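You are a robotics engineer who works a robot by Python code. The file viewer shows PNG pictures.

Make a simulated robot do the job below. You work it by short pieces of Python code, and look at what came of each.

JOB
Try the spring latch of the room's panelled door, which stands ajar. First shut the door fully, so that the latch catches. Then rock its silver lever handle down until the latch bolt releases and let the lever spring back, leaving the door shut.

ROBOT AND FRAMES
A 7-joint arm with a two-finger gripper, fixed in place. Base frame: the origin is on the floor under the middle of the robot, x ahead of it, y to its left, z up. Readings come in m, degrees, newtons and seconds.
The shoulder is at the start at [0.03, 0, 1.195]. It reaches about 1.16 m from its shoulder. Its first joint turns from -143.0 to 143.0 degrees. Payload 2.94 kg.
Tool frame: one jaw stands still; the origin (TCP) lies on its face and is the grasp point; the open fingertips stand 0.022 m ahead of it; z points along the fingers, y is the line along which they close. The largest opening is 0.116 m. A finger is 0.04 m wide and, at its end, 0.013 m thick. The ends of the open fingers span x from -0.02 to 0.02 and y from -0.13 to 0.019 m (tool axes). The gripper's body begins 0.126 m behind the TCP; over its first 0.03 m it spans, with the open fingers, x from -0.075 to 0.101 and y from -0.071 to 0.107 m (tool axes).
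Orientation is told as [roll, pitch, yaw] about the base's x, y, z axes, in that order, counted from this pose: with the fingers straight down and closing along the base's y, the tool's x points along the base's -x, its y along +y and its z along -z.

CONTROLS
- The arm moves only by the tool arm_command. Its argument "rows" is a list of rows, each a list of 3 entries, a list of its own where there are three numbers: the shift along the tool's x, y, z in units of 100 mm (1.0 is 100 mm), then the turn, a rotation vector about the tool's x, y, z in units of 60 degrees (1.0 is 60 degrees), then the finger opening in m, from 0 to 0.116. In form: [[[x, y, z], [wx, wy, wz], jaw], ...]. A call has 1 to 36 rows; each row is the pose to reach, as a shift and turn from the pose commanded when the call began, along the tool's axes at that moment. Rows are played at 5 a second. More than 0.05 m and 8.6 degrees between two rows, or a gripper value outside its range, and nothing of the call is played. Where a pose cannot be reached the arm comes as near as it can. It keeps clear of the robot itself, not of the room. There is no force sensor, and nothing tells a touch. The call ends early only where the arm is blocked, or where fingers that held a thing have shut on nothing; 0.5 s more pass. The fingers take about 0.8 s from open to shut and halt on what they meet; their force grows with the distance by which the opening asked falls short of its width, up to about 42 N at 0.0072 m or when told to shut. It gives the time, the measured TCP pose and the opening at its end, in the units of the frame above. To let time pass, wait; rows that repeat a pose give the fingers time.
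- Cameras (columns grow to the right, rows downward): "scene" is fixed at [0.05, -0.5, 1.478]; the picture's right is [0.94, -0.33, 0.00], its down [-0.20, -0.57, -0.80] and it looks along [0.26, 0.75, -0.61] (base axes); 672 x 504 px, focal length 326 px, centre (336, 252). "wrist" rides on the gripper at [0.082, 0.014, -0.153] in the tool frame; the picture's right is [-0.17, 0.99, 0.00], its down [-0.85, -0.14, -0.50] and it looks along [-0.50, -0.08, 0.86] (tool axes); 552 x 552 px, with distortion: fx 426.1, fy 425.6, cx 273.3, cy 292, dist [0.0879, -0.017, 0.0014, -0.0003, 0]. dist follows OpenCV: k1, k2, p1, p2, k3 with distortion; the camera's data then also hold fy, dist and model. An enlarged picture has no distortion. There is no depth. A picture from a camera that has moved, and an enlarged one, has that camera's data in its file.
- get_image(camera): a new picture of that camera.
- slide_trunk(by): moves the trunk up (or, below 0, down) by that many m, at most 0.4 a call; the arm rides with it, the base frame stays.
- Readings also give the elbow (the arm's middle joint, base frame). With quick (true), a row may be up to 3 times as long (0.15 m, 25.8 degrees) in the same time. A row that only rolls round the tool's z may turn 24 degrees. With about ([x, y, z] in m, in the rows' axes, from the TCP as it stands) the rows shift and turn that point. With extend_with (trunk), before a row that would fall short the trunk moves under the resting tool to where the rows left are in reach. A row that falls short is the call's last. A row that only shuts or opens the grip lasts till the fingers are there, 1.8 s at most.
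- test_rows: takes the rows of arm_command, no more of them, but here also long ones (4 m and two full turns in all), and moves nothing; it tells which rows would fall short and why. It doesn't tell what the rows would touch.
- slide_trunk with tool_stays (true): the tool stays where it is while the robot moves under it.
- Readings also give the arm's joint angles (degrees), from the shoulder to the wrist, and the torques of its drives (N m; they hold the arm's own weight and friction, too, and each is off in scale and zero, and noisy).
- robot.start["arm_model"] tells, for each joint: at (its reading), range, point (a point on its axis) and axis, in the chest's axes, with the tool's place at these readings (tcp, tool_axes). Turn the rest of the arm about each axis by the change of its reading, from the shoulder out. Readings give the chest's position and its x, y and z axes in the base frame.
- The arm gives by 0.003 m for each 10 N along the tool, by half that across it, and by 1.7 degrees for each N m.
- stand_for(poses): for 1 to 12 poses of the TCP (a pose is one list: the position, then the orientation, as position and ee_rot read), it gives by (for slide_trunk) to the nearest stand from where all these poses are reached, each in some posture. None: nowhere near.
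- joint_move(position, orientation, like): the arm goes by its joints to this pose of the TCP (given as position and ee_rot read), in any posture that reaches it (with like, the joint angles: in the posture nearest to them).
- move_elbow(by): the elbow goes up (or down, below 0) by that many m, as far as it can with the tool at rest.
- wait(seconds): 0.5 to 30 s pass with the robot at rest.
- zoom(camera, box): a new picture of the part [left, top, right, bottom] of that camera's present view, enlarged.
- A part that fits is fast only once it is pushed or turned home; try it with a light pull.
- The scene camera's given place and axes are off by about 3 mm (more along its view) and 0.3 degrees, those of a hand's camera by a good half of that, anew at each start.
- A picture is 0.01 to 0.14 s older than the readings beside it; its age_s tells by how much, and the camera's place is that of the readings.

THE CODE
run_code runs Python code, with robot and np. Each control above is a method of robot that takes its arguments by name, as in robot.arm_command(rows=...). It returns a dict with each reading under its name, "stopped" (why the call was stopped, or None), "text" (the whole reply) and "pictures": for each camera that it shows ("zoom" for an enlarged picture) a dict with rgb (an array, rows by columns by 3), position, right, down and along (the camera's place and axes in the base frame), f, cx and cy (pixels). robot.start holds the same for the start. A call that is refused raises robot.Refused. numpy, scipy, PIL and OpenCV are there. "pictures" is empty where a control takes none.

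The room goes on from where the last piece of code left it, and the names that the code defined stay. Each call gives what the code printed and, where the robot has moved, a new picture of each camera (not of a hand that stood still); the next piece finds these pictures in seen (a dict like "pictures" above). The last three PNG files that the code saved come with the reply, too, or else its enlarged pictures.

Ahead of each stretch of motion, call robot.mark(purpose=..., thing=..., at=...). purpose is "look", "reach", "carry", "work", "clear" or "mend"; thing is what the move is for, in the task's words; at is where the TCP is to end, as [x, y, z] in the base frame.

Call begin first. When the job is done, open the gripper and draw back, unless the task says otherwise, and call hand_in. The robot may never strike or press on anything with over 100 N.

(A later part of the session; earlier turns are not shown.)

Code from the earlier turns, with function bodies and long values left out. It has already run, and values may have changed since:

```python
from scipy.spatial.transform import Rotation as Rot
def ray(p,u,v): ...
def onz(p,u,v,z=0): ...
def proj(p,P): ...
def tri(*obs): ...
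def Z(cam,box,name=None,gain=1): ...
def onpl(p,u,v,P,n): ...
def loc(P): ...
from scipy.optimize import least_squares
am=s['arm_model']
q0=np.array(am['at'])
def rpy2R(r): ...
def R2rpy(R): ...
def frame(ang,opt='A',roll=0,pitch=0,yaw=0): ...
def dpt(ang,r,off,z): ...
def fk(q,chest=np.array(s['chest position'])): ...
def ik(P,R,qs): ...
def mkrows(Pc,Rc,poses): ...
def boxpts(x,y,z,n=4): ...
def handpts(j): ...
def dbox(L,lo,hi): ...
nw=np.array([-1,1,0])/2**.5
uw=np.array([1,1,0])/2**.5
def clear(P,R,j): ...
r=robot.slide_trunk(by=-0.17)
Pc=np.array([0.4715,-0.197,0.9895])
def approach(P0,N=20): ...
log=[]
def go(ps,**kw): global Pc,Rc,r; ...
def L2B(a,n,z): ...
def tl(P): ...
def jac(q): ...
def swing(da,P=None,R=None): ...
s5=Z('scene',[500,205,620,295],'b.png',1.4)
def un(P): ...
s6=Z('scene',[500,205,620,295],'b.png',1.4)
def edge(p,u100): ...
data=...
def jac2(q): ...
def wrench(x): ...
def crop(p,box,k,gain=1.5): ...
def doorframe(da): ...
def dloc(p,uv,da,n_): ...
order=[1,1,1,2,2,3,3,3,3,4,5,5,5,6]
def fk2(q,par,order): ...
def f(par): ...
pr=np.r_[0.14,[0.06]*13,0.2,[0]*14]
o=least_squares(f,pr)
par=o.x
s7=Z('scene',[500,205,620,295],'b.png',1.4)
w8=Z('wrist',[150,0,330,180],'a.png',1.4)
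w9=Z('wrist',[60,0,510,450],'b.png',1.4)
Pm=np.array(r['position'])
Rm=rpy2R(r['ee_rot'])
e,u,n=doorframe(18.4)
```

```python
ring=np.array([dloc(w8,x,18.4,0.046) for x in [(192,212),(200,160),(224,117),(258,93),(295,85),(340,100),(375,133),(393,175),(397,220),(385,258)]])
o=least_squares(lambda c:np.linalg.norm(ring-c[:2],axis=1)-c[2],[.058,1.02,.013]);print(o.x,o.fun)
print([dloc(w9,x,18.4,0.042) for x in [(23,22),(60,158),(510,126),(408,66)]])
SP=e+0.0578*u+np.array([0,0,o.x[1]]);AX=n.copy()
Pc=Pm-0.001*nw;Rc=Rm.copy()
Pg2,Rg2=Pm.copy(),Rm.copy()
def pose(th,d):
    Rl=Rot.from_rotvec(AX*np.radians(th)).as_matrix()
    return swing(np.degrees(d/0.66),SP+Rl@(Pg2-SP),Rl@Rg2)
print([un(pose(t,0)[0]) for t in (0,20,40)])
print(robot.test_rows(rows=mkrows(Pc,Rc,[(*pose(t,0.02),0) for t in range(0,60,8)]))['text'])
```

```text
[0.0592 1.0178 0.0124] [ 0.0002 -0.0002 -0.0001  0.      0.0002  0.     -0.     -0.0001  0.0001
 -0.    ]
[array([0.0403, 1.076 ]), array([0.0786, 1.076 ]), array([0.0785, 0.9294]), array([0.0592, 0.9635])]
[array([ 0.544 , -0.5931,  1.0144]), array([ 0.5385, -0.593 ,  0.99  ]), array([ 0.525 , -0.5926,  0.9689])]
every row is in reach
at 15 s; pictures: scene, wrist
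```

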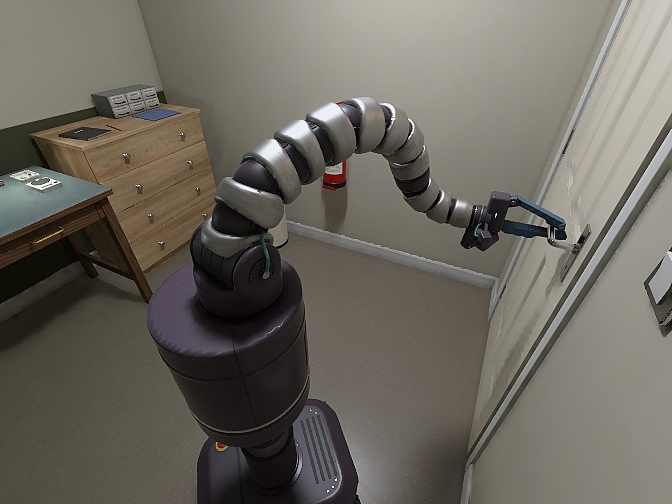

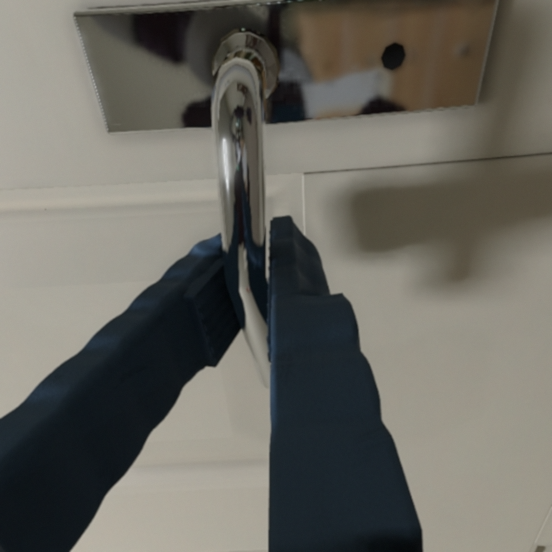

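```python
SP=e+0.0588*u+np.array([0,0,1.0195])
def look(u100=585):
    print('u,n',un(np.array(r['position'])),un(Pc),wrench(r))
    p=Z('scene',[500,205,620,295],'b.png',1.4);print('edge',edge(p,u100));return p
robot.mark(purpose='work',thing='silver lever handle',at=pose(26,0.007)[0].tolist())
go([(*pose(t,d),0.0) for t,d in [(3,.002),(9,.003),(16,.004),(22,.006),(26,.007)]])
s8=look(592)
```

```text
t: 16.5
position: [0.8028, -0.0466, 0.9846]
ee_rot: [-88.2, 30.8, 48.6]
width: 0.009
joint angles: [-27.9, 24.8, 7.5, 20.0, -122.4, 26.0, 36.0]
joint torques: [-0.53, -21.59, -4.7, -6.59, -2.3, -0.08, -0.46]
elbow: [0.4582, 0.1527, 1.1907]
joints allow a turn about the tool's z of: [140.0, -200.0]
trunk travel left (down, up): [-0.204, 0.286]
chest position: [0.0011, 0.0004, 1.11]
chest axes: [[1.0, 0.0, -0.0016], [0.0, 1.0, -0.0006], [0.0016, 0.0006, 1.0]]
stopped None
cmd [ 0.8018 -0.0465  0.9838] [-88.0916  31.5248  48.6965] err tool mm [-0.0816 -1.0553  0.7368] deg [0.0585 0.0591 0.7271]
u,n [ 0.5347 -0.6006  0.9846] [ 0.5341 -0.5999  0.9838] (array([-0.5,  2.9,  2. ]), array([0.83, 0.4 , 0.15]))
edge [-0.6333 -0.6361 -0.6356 -0.6337]
at 16 s; pictures: scene, wrist, b.png
```

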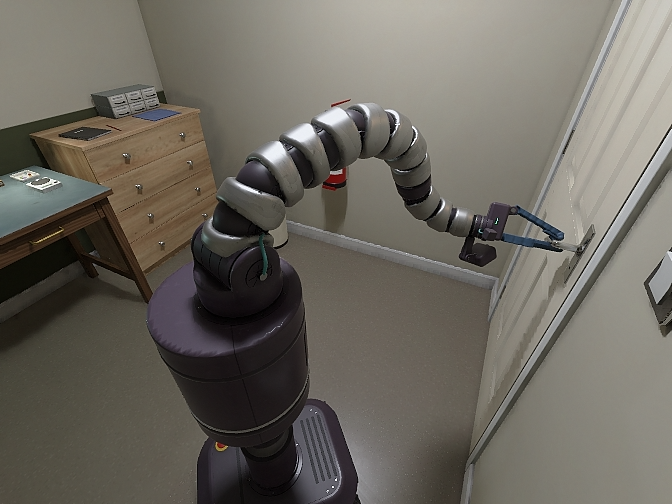

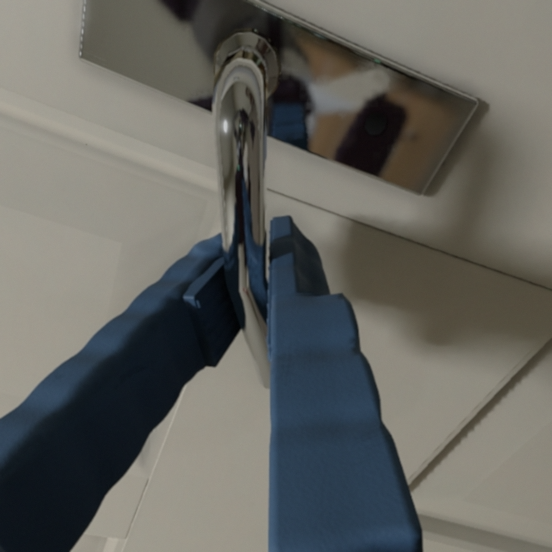

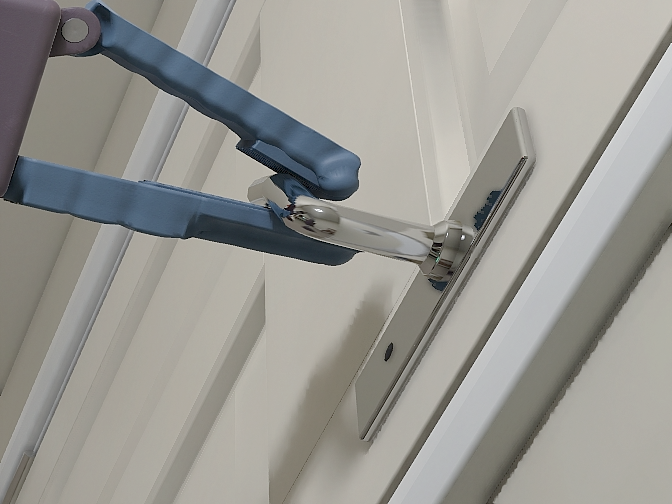

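```python
robot.mark(purpose='work',thing='panelled door',at=pose(0,0.022)[0].tolist())
go([(*pose(t,d),0.0) for t,d in [(26,.011),(26,.016),(24,.020),(18,.022),(11,.022),(4,.022),(0.5,.022)]])
s9=look(635)
f9=Z('scene',[430,420,510,480],'a.png',1.6)
```

```text
t: 18.2
position: [0.8089, -0.0402, 1.0081]
ee_rot: [-90.1, 7.7, 50.8]
width: 0.0074
joint angles: [-26.4, 23.8, 7.1, 20.9, -126.6, 26.2, 60.2]
joint torques: [17.65, -52.66, 10.51, -49.89, -2.56, 13.32, 0.67]
elbow: [0.4532, 0.1419, 1.2054]
joints allow a turn about the tool's z of: [120.0, -230.0]
trunk travel left (down, up): [-0.204, 0.286]
chest position: [-0.0001, 0.0053, 1.1097]
chest axes: [[1.0, 0.0004, 0.0], [-0.0004, 1.0, -0.0032], [0.0, 0.0032, 1.0]]
stopped None
cmd [ 0.8184 -0.0513  1.0138] [-90.164    6.0987  49.3135] err tool mm [ -2.762    5.3759 -14.4541] deg [ 0.1145 -1.4794 -1.5978]
u,n [ 0.5436 -0.6004  1.0081] [ 0.5425 -0.615   1.0138] (array([  5.2, -35.2,  12.1]), array([ 0.44, -0.73, -1.81]))
edge [-0.6449 -0.6445 -0.6444 -0.6441]
at 18 s; pictures: scene, wrist, b.png, a.png
```

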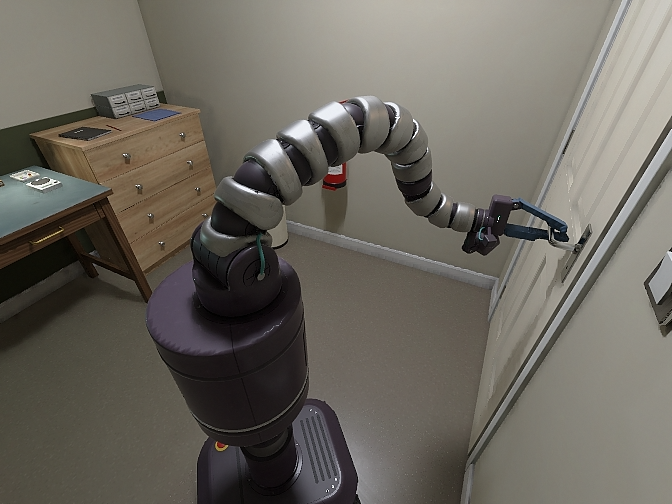

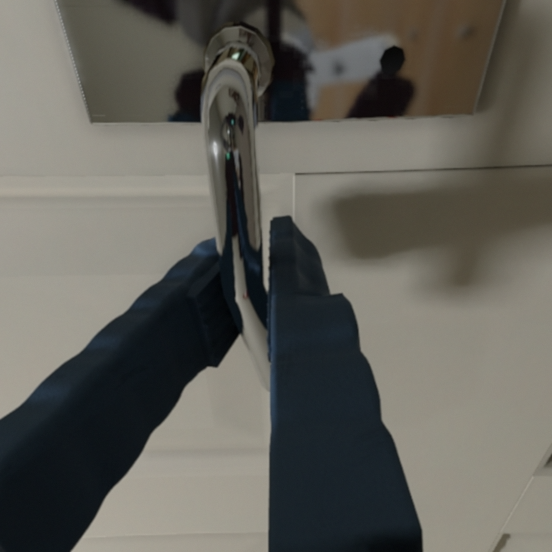

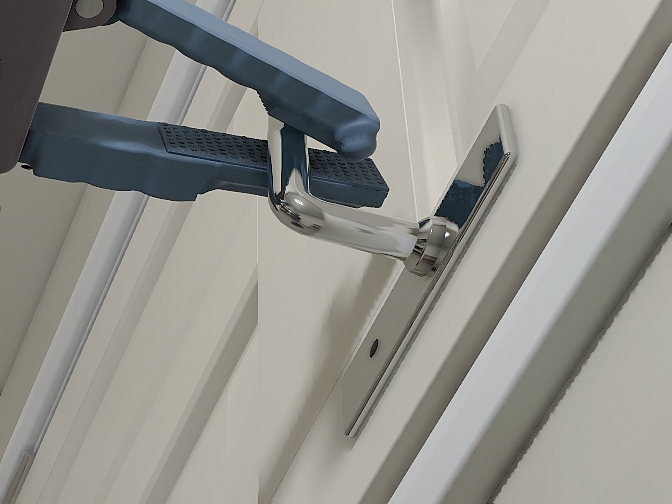

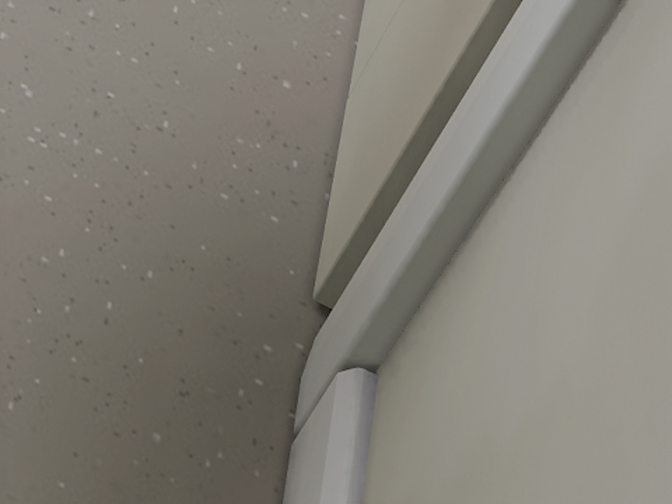

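```python
print('edge now',edge(s9,590),'edge at 25 deg',edge(s8,609),'foot',un(onz(f9,313,298,0.008)))
w10=Z('wrist',[60,0,510,450],'a.png',1.4)
w11=Z('wrist',[150,190,350,390],'c.png',1.8)
s10=Z('scene',[530,215,586,257],'b.png',1.6)
```

```text
edge now [-0.6361 -0.6358 -0.6356 -0.6352] edge at 25 deg [-0.6417 -0.6416 -0.6417 -0.6415] foot [ 0.4165 -0.6308  0.008 ]
at 18 s; pictures: a.png, c.png, b.png
```

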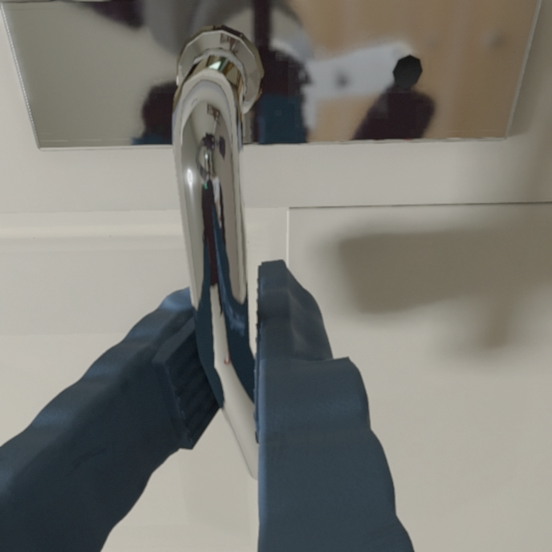

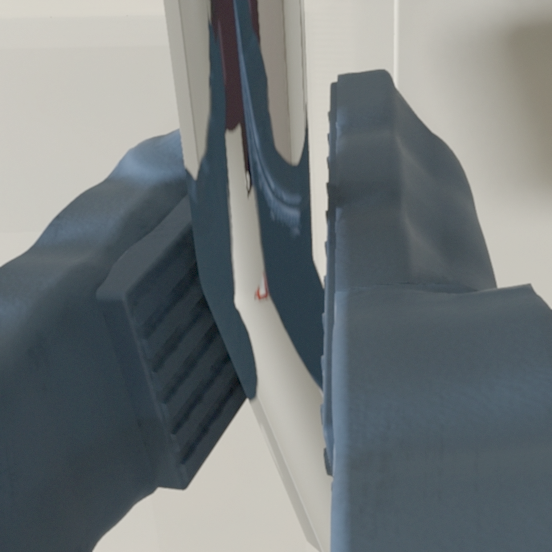

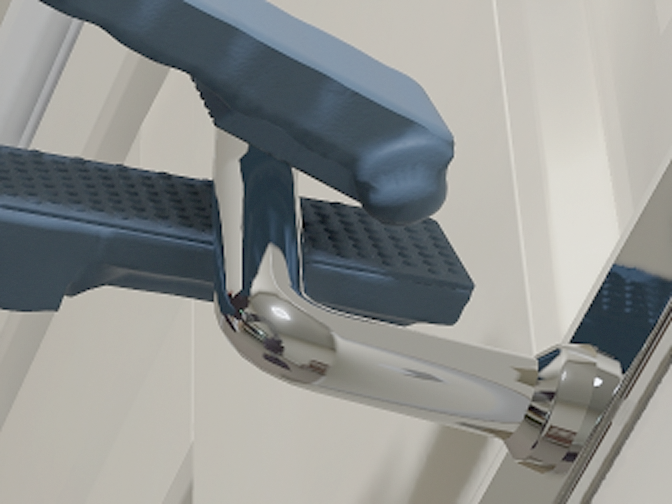

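```python
da=18.4+0.12
L=[dloc(w10,x,da,0.091) for x in [(174,130),(190,290)]]+[dloc(w11,(197,265),da,0.091)]
print(L,[np.degrees(np.arctan2(*(l-L[0])[::-1])) for l in L[1:]])
print([dloc(w10,x,da,0.042) for x in [(39,148),(506,138),(407,70)]])
e2,u2,n2=doorframe(da);Pm=np.array(r['position']);Rm=rpy2R(r['ee_rot']);print((Pm-e2)@u2,(Pm-e2)@n2)
for x in(-.02,.02):print('tip off face',(Pm+Rm@[x,0,.022]-e2)@n2-0.037)
```

```text
[array([0.06  , 1.0265]), array([0.1009, 1.0276]), array([0.1204, 1.0276])] [np.float64(1.4584649224320172), np.float64(1.02808169264846)]
[array([0.0767, 1.0777]), array([0.0782, 0.9312]), array([0.0581, 0.9647])]
0.12964799992191336 0.07343267506340508
tip off face 0.017162356596240373
tip off face 0.012069105750963371
at 18 s; pictures: none, as the robot has not moved
```

```python
robot.mark(purpose='mend',thing='panelled door',at=pose(36,0.028)[0].tolist())
go([(*pose(t,d),0.0) for t,d in [(5,.019),(12,.018),(20,.019),(27,.022),(33,.025),(36,.028)]])
s11=look(635)
f11=Z('scene',[430,420,510,480],'a.png',1.6)
```

```text
t: 20.0
position: [0.8082, -0.0624, 0.9743]
ee_rot: [-87.0, 40.8, 51.7]
width: 0.0064
joint angles: [-22.2, 24.8, 4.8, 20.6, -124.3, 25.4, 28.9]
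joint torques: [6.32, -19.75, 3.72, -11.63, -1.49, 0.28, -0.51]
elbow: [0.4648, 0.1332, 1.186]
joints allow a turn about the tool's z of: [150.0, -200.0]
trunk travel left (down, up): [-0.204, 0.286]
chest position: [0.0007, 0.0021, 1.1091]
chest axes: [[1.0, 0.0, -0.0008], [0.0, 1.0, -0.0016], [0.0008, 0.0016, 1.0]]
stopped None
cmd [ 0.8109 -0.0675  0.9736] [-86.9823  41.4853  51.182 ] err tool mm [-1.2494 -1.7501 -5.4187] deg [ 0.3586 -0.4255  0.6638]
u,n [ 0.5274 -0.6156  0.9743] [ 0.5257 -0.6211  0.9736] (array([  0.8, -11.2,  -1.1]), array([ 0.58,  0.49, -0.71]))
edge [-0.6457 -0.6458 -0.6482 -0.6481]
at 20 s; pictures: scene, wrist, b.png, a.png
```

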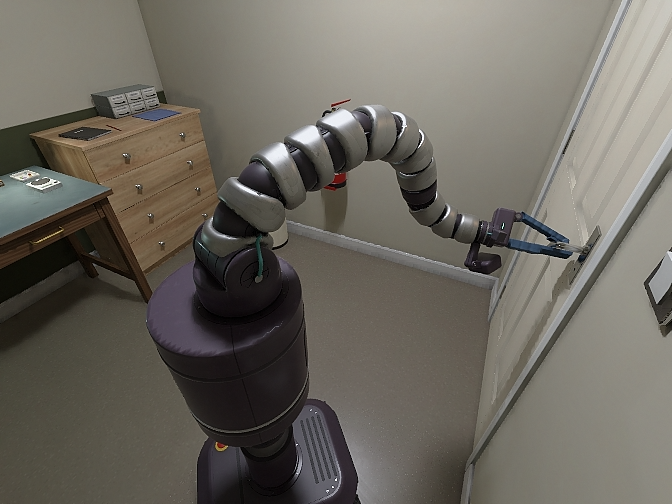

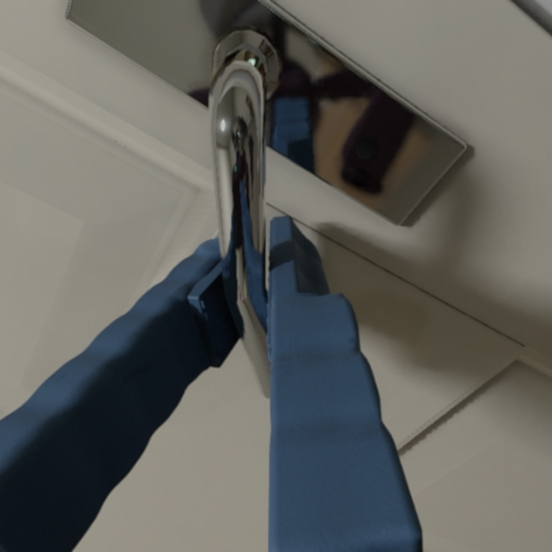

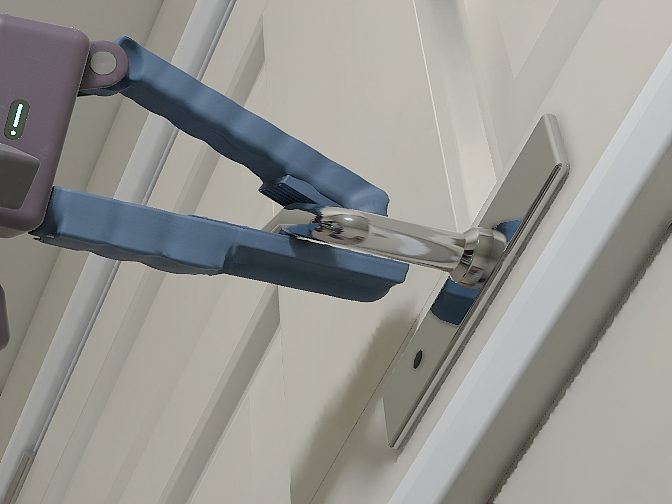

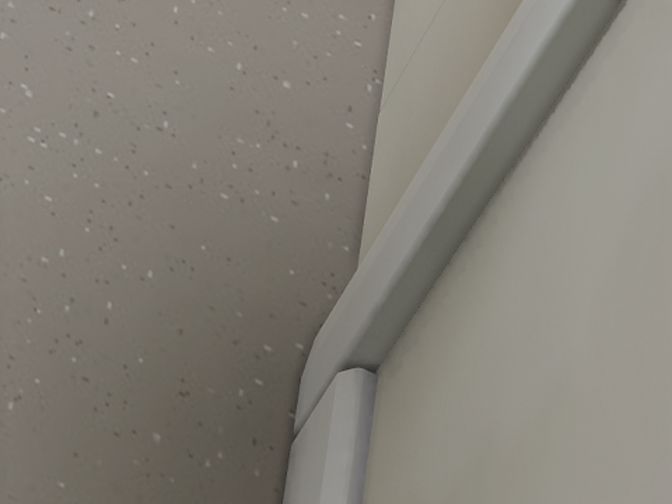

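```python
print('foot',un(onz(f11,358,266,0.008)),un(onz(f11,394,0,0.008)))
def key(p):
    g=p['rgb'].astype(float).mean(2)
    best=None
    for u0 in range(325,430):
        v0=int(round(337+(u0-332)*0.265));m=g[v0-3:v0+4,u0-1:u0+2].mean()-0.5*(g[v0-3:v0+4,u0-10:u0-7].mean()+g[v0-3:v0+4,u0+7:u0+10].mean())
        if best is None or m<best[0]: best=(m,u0,v0)
    _,u0,v0=best;w=g[v0-12:v0+13,u0-7:u0+8];w=np.clip(np.median(w)*0.6-w,0,None);yy,xx=np.mgrid[v0-12:v0+13,u0-7:u0+8]
    uv=((w*xx).sum()/w.sum(),(w*yy).sum()/w.sum());return np.round(uv,1),un(onpl(p,*uv,0.472*uw,uw))
for p in (s5,s6,s7,s8,s9,s11): print(key(p))
f12=Z('scene',[455,275,535,335],'b.png',1.6)
w12=Z('wrist',[452,0,552,100],'a.png',1.6)
```

```text
foot [ 0.4409 -0.6486  0.008 ] [ 0.5835 -0.6485  0.008 ]
(array([332.3, 336.9]), array([ 0.472 , -0.6138,  0.9696]))
(array([369.9, 347. ]), array([ 0.472 , -0.6284,  0.9691]))
(array([368.8, 346.7]), array([ 0.472 , -0.6279,  0.9691]))
(array([388.4, 351.8]), array([ 0.472 , -0.6354,  0.969 ]))
(array([373.7, 348. ]), array([ 0.472 , -0.6298,  0.9691]))
(array([417.5, 359.1]), array([ 0.472 , -0.6463,  0.9689]))
at 20 s; pictures: b.png, a.png
```

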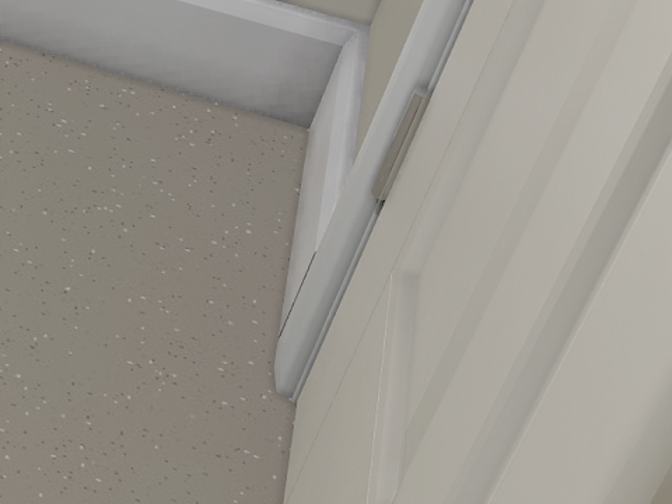

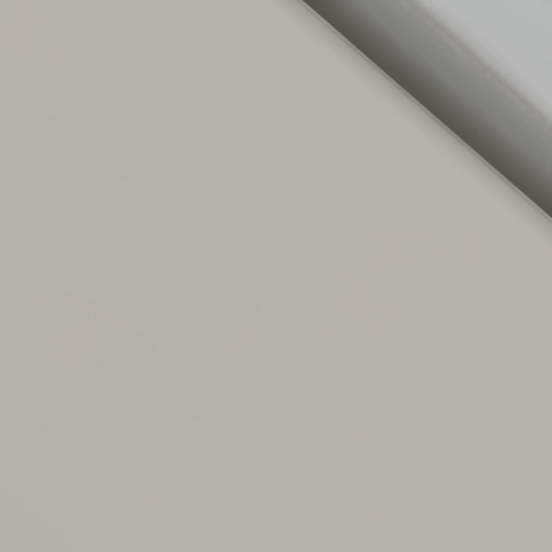

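```python
def look():
    print('u,n',un(np.array(r['position'])),un(Pc),wrench(r))
    p=Z('scene',[500,205,620,295],'b.png',1.4);print('keyhole',key(p));return p
robot.mark(purpose='work',thing='silver lever handle',at=pose(0,0.028)[0].tolist())
go([(*pose(t,0.028),0.0) for t in (33,27,19,11,4,0.5)])
s12=look()
w13=Z('wrist',[60,0,510,450],'a.png',1.4)
```

```text
t: 21.5
position: [0.8204, -0.0528, 1.0144]
ee_rot: [-90.3, 5.8, 50.2]
width: 0.0064
joint angles: [-23.0, 24.0, 4.9, 20.3, -124.8, 25.8, 61.1]
joint torques: [7.0, -27.93, 3.91, -16.72, -1.36, 3.49, -0.19]
elbow: [0.4635, 0.1373, 1.2067]
joints allow a turn about the tool's z of: [120.0, -230.0]
trunk travel left (down, up): [-0.204, 0.286]
chest position: [0.001, 0.0023, 1.109]
chest axes: [[1.0, 0.0001, -0.001], [-0.0001, 1.0, -0.0017], [0.001, 0.0017, 1.0]]
stopped None
cmd [ 0.8224 -0.0557  1.0138] [-90.164    6.0987  49.8344] err tool mm [-0.8114 -0.72   -3.4212] deg [ 0.1739 -0.3624  0.3002]
u,n [ 0.5428 -0.6174  1.0144] [ 0.5422 -0.6209  1.0138] (array([ -0.9, -10.1,   3.8]), array([ 0.85,  0.17, -0.67]))
keyhole (array([417.5, 359.1]), array([ 0.472 , -0.6463,  0.9689]))
at 21 s; pictures: scene, wrist, b.png, a.png
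```

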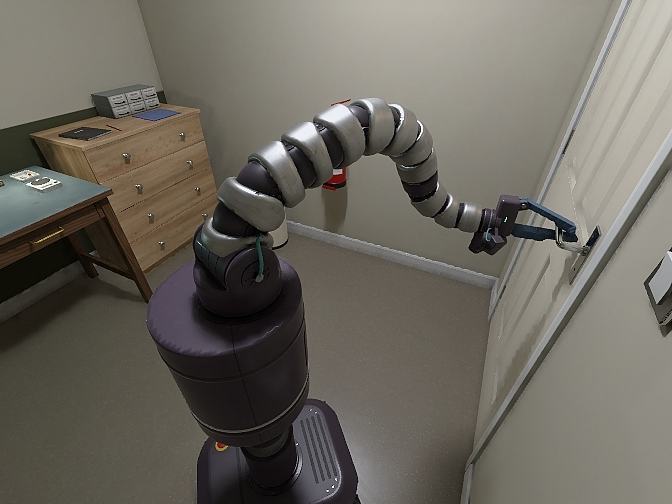

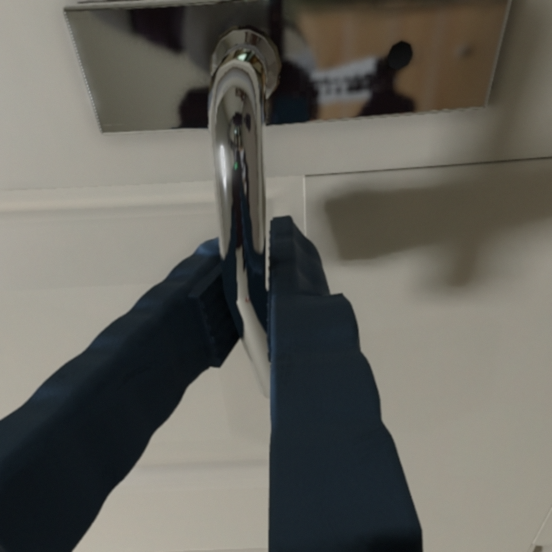

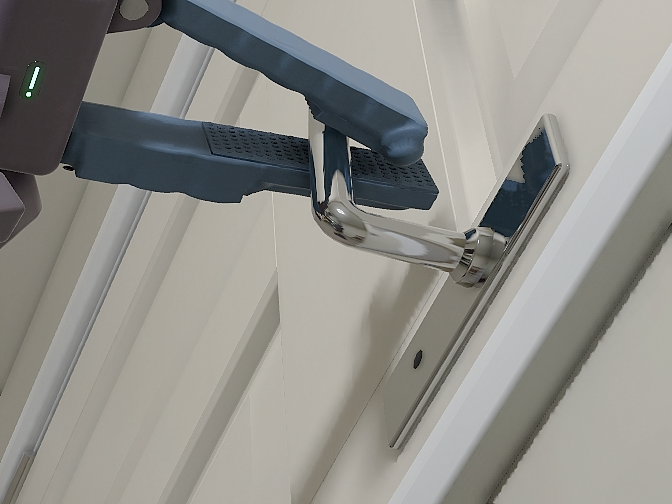

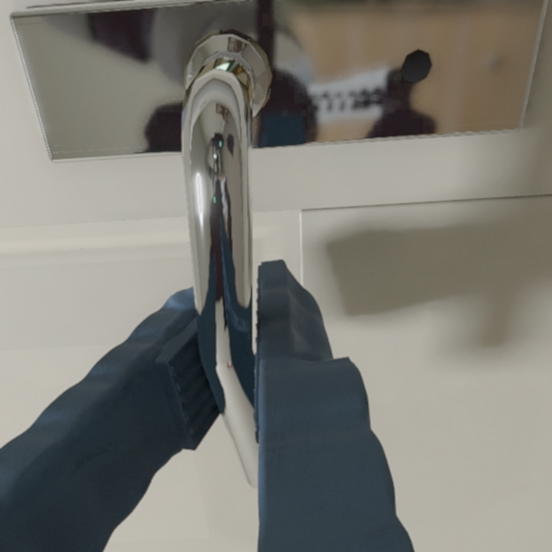

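```python
robot.mark(purpose='work',thing='panelled door',at=pose(0,0.016)[0].tolist())
go([(*pose(0.3,d),0.0) for d in (0.024,0.019,0.016)])
s13=look()
```

```text
t: 22.4
position: [0.819, -0.0495, 1.014]
ee_rot: [-90.0, 5.6, 48.8]
width: 0.0064
joint angles: [-24.2, 24.0, 5.1, 20.0, -122.5, 25.8, 59.7]
joint torques: [-2.27, -22.86, -3.28, -0.58, -0.6, 2.64, 0.04]
elbow: [0.4583, 0.1444, 1.2057]
joints allow a turn about the tool's z of: [120.0, -230.0]
trunk travel left (down, up): [-0.204, 0.286]
chest position: [0.003, 0.0003, 1.1096]
chest axes: [[1.0, -0.0005, -0.003], [0.0005, 1.0, -0.0003], [0.003, 0.0003, 1.0]]
stopped None
cmd [ 0.8145 -0.0468  1.014 ] [-90.1784   5.8992  48.7912] err tool mm [-0.9373 -0.0525  5.1932] deg [-0.1775 -0.0083  0.2992]
u,n [ 0.5441 -0.6141  1.014 ] [ 0.5428 -0.609   1.014 ] (array([-10.4,  15.4,   5.9]), array([ 1.4 , -0.03,  1.06]))
keyhole (array([412.5, 358. ]), array([ 0.472 , -0.6445,  0.9688]))
at 22 s; pictures: scene, wrist, b.png
```

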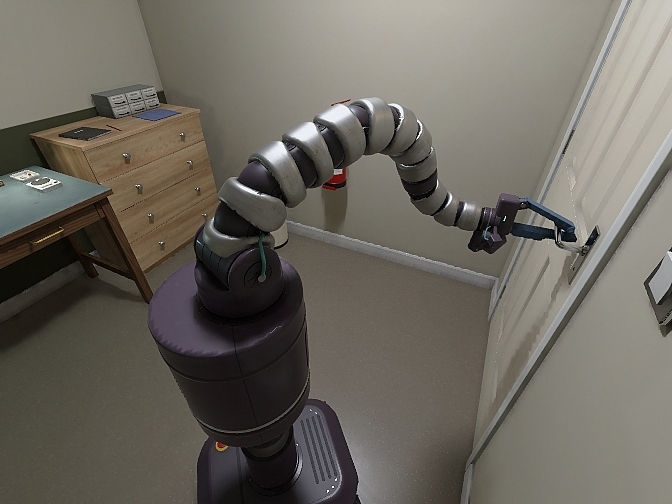

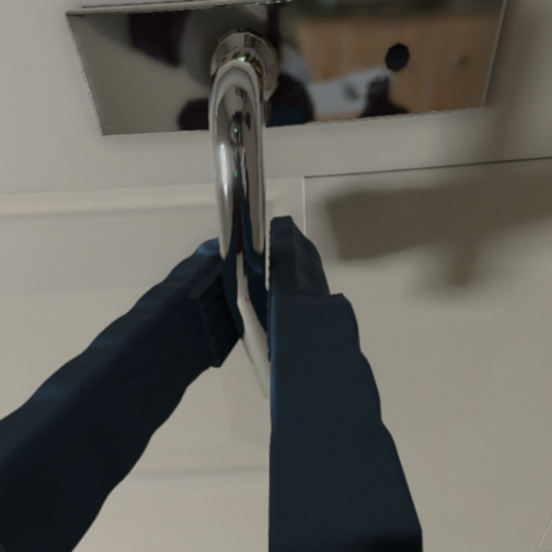

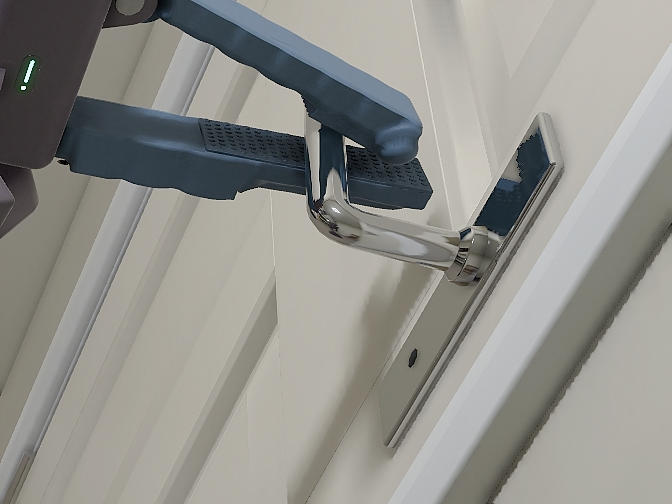

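```python
robot.mark(purpose='work',thing='silver lever handle',at=pose(42,0.026)[0].tolist())
go([(*pose(t,d),0.0) for t,d in [(0.3,.022),(3,.026),(10,.026),(18,.026),(26,.026),(33,.026),(39,.026),(42,.026)]])
s14=look()
```

```text
t: 24.3
position: [0.806, -0.0669, 0.9697]
ee_rot: [-86.2, 45.8, 51.6]
width: 0.0064
joint angles: [-20.0, 25.0, 2.5, 20.5, -121.0, 25.4, 23.9]
joint torques: [3.85, -5.4, 3.76, 8.07, -0.07, -3.79, -0.92]
elbow: [0.4643, 0.1352, 1.1819]
joints allow a turn about the tool's z of: [160.0, -190.0]
trunk travel left (down, up): [-0.204, 0.286]
chest position: [0.0022, 0.001, 1.1094]
chest axes: [[1.0, 0.0001, -0.0012], [-0.0001, 1.0, -0.0011], [0.0012, 0.0011, 1.0]]
stopped None
cmd [ 0.806  -0.0696  0.9682] [-86.1404  47.4552  51.5989] err tool mm [-0.3341 -2.5224 -1.8535] deg [ 0.0604 -0.1113  1.6515]
u,n [ 0.5226 -0.6172  0.9697] [ 0.5207 -0.6192  0.9682] (array([-9.2,  1.5, -3.3]), array([1.1 , 0.84, 1.4 ]))
keyhole (array([417.6, 359.1]), array([ 0.472 , -0.6463,  0.9689]))
at 24 s; pictures: scene, wrist, b.png
```

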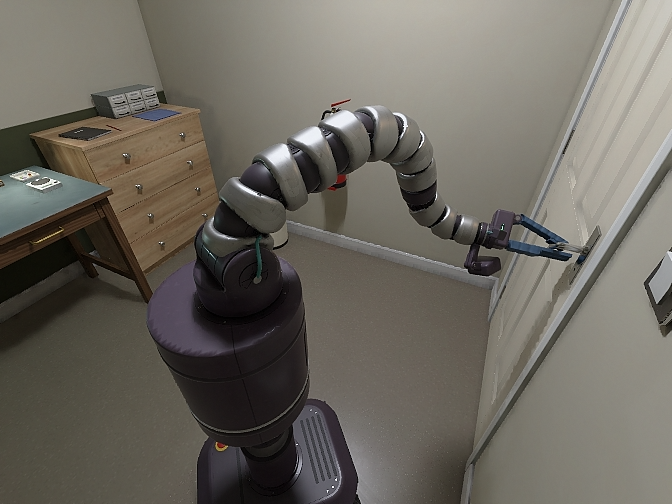

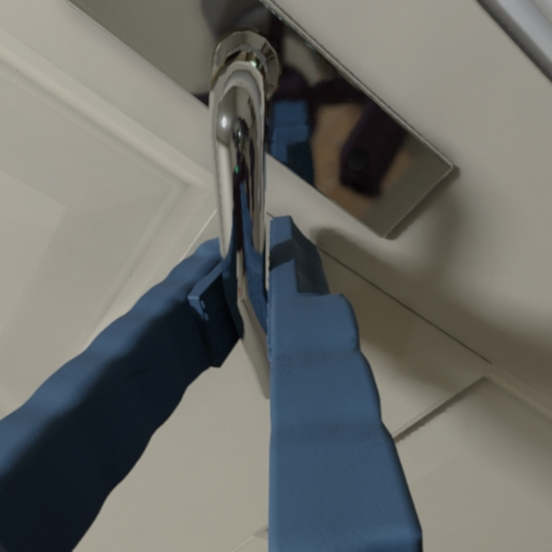

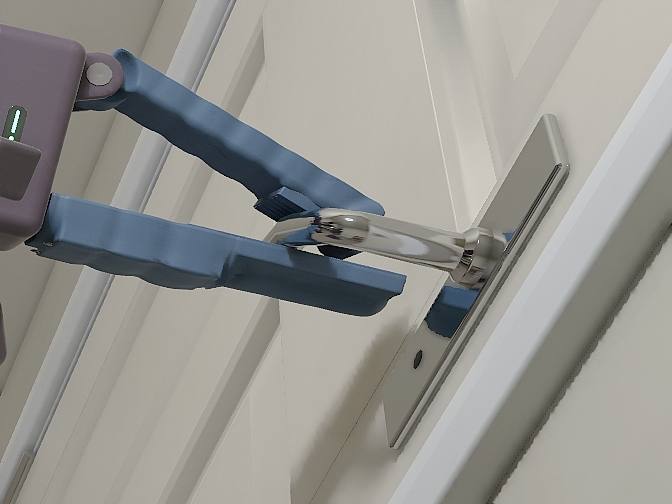

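```python
robot.mark(purpose='work',thing='silver lever handle',at=pose(8,0.024)[0].tolist())
go([(*pose(t,d),j) for t,d,j in [(40,.026,.018),(35,.025,.026),(28,.024,.032),(20,.024,.036),(12,.024,.036),(8,.024,.036)]])
s15=look()
w14=Z('wrist',[60,0,510,450],'a.png',1.4)
```

```text
t: 26.3
position: [0.8205, -0.0544, 1.0032]
ee_rot: [-89.5, 13.6, 49.4]
width: 0.0358
joint angles: [-20.5, 24.4, 2.3, 20.0, -120.3, 25.4, 52.8]
joint torques: [0.18, -21.67, -1.7, -3.42, -1.05, 1.22, -0.05]
elbow: [0.4641, 0.1383, 1.2032]
joints allow a turn about the tool's z of: [120.0, -220.0]
trunk travel left (down, up): [-0.204, 0.286]
chest position: [0.0029, 0.0003, 1.1091]
chest axes: [[1.0, 0.0, -0.0024], [0.0, 1.0, -0.0007], [0.0024, 0.0007, 1.0]]
stopped None
cmd [ 0.8188 -0.0537  1.0046] [-89.6131  13.5791  49.5815] err tool mm [-0.8637  1.1784  1.7433] deg [-0.1558  0.1766 -0.0196]
u,n [ 0.5417 -0.6186  1.0032] [ 0.541  -0.617   1.0046] (array([-7.5,  7.7,  4.1]), array([1.26, 0.03, 0.96]))
keyhole (array([415.2, 358.5]), array([ 0.472 , -0.6454,  0.9689]))
at 26 s; pictures: scene, wrist, b.png, a.png
```

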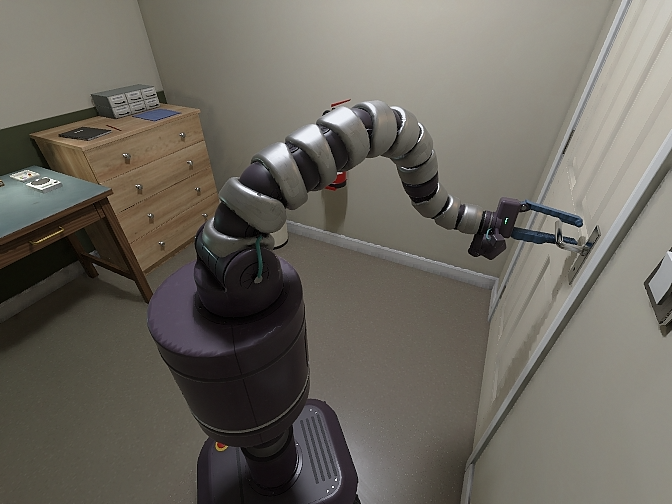

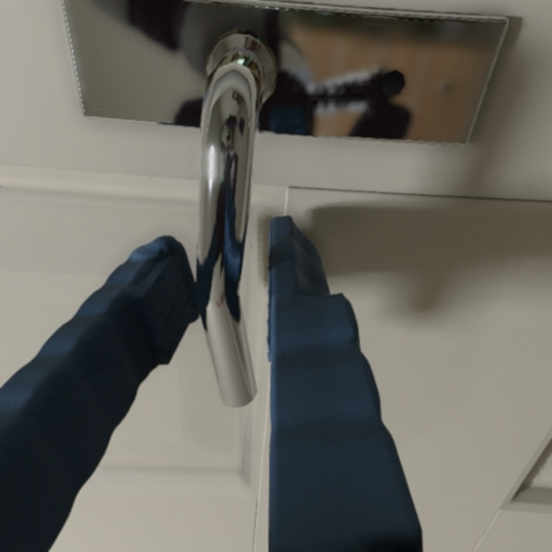

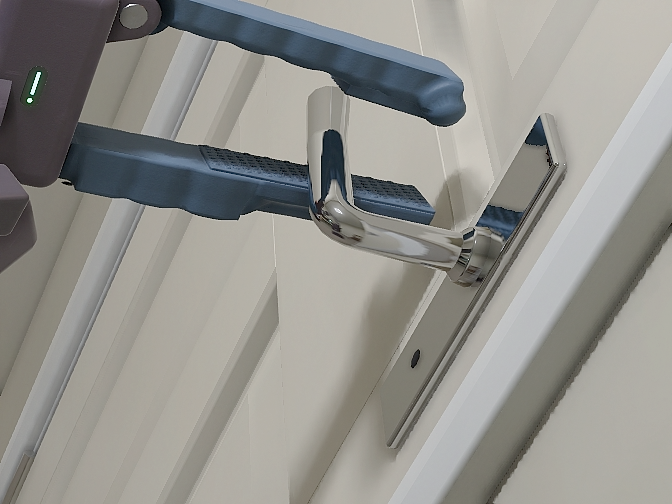

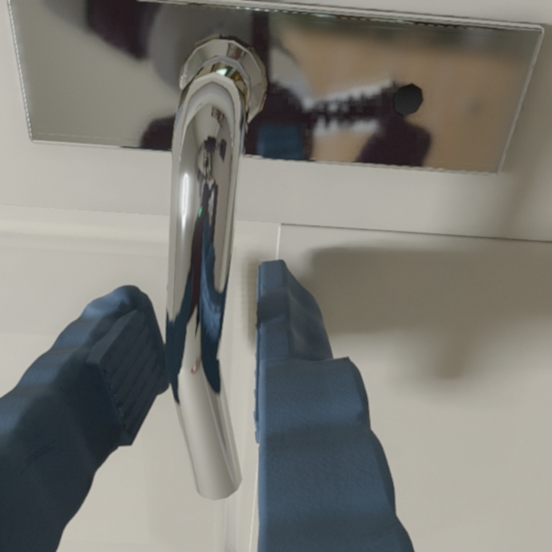

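```python
L=[dloc(w14,x,19.75,0.091) for x in [(174,130),(166,300),(165,350)]]
ang=[np.degrees(np.arctan2(*(l-L[0])[::-1])) for l in L[1:]];print(L,ang,[dloc(w14,x,19.75,0.042) for x in [(31,140),(498,171)]])
if min(ang)>2:
    Pe=Pc+0.14*nw
    robot.mark(purpose='clear',thing='silver lever handle',at=Pe.tolist())
    go([(Pc+(Pe-Pc)*t,Rc,j) for t,j in [(.07,.04),(.22,.05),(.45,.07),(.7,.09),(.9,.11),(1,.116)]])
    s16=look()
    f16=Z('scene',[430,420,510,480],'a.png',1.6)
    w16=Z('wrist',[110,10,410,310],'c.png',1.2)
```

```text
[array([0.0608, 1.0261]), array([0.1028, 1.0291]), array([0.1187, 1.0299])] [np.float64(4.10737967614744), np.float64(3.7407679344567355)] [array([0.0776, 1.0761]), array([0.0768, 0.9307])]
t: 28.6
position: [0.72, 0.0443, 1.0057]
ee_rot: [-89.4, 13.6, 49.0]
width: 0.1155
joint angles: [-33.7, 22.4, 0.8, 23.8, -106.0, 28.4, 59.6]
joint torques: [0.01, -20.54, -1.23, -1.67, -0.7, 1.29, -0.12]
elbow: [0.3959, 0.2355, 1.2192]
joints allow a turn about the tool's z of: [120.0, -230.0]
trunk travel left (down, up): [-0.204, 0.286]
chest position: [0.0025, 0.0007, 1.1091]
chest axes: [[1.0, 0.0, -0.002], [0.0, 1.0, -0.0011], [0.002, 0.0011, 1.0]]
stopped None
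cmd [0.7198 0.0453 1.0046] [-89.6131  13.5791  49.5815] err tool mm [ 0.8901 -0.9634  0.7743] deg [-0.3498  0.5654 -0.0161]
u,n [ 0.5404 -0.4778  1.0057] [ 0.541  -0.477   1.0046] (array([-9.4,  6.4,  4.2]), array([1.13, 0.09, 1.43]))
keyhole (array([415.1, 358.5]), array([ 0.472 , -0.6454,  0.9689]))
at 29 s; pictures: scene, wrist, b.png, a.png, c.png
```

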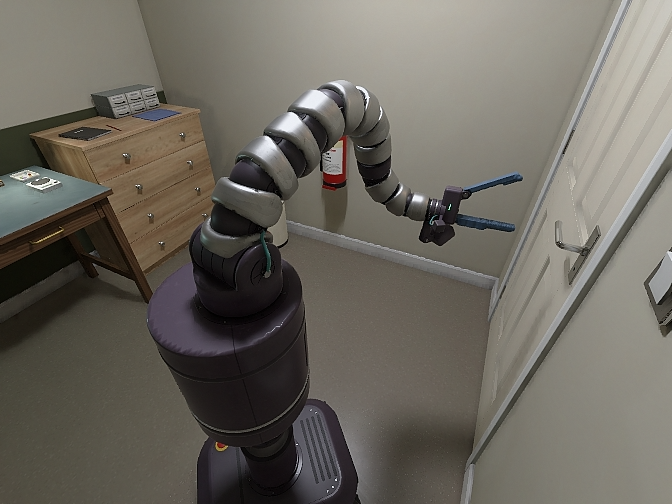

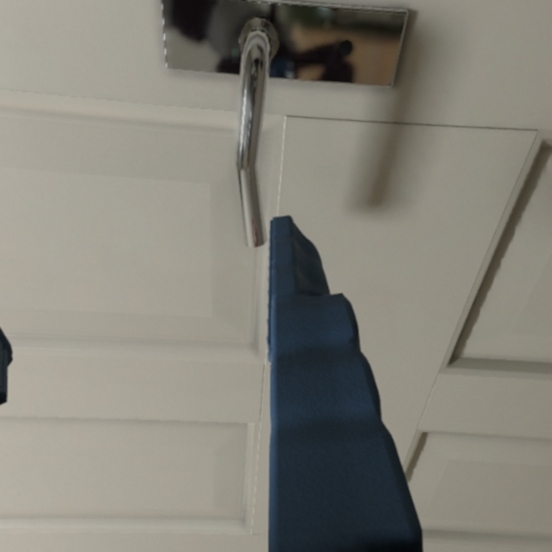

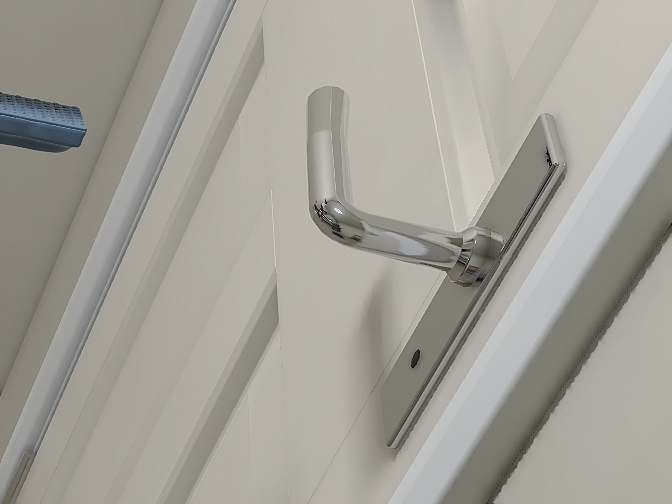

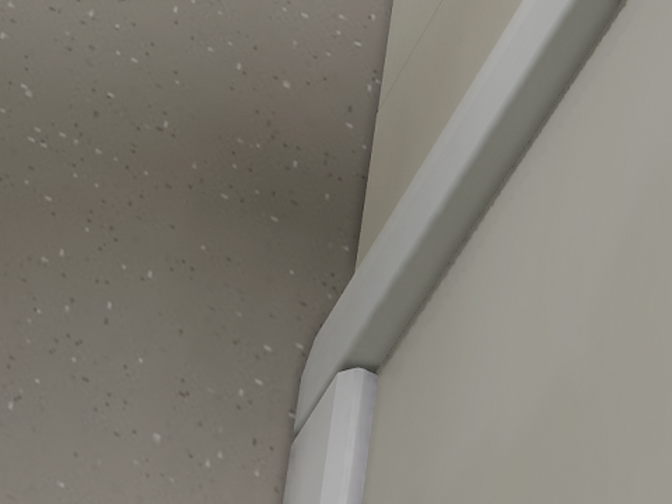

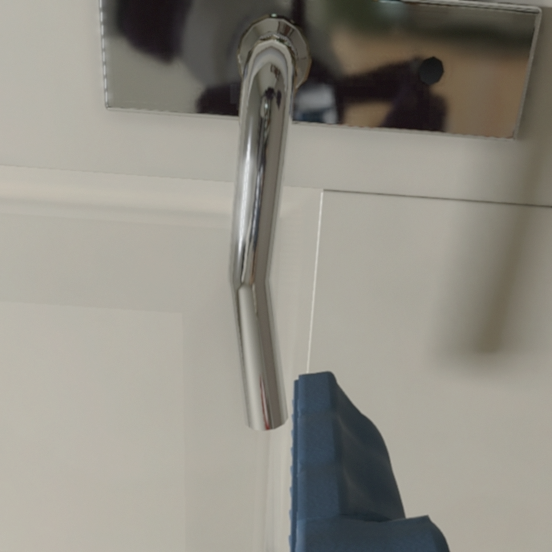

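Request:
hand_in()

```text
Handed in.
```

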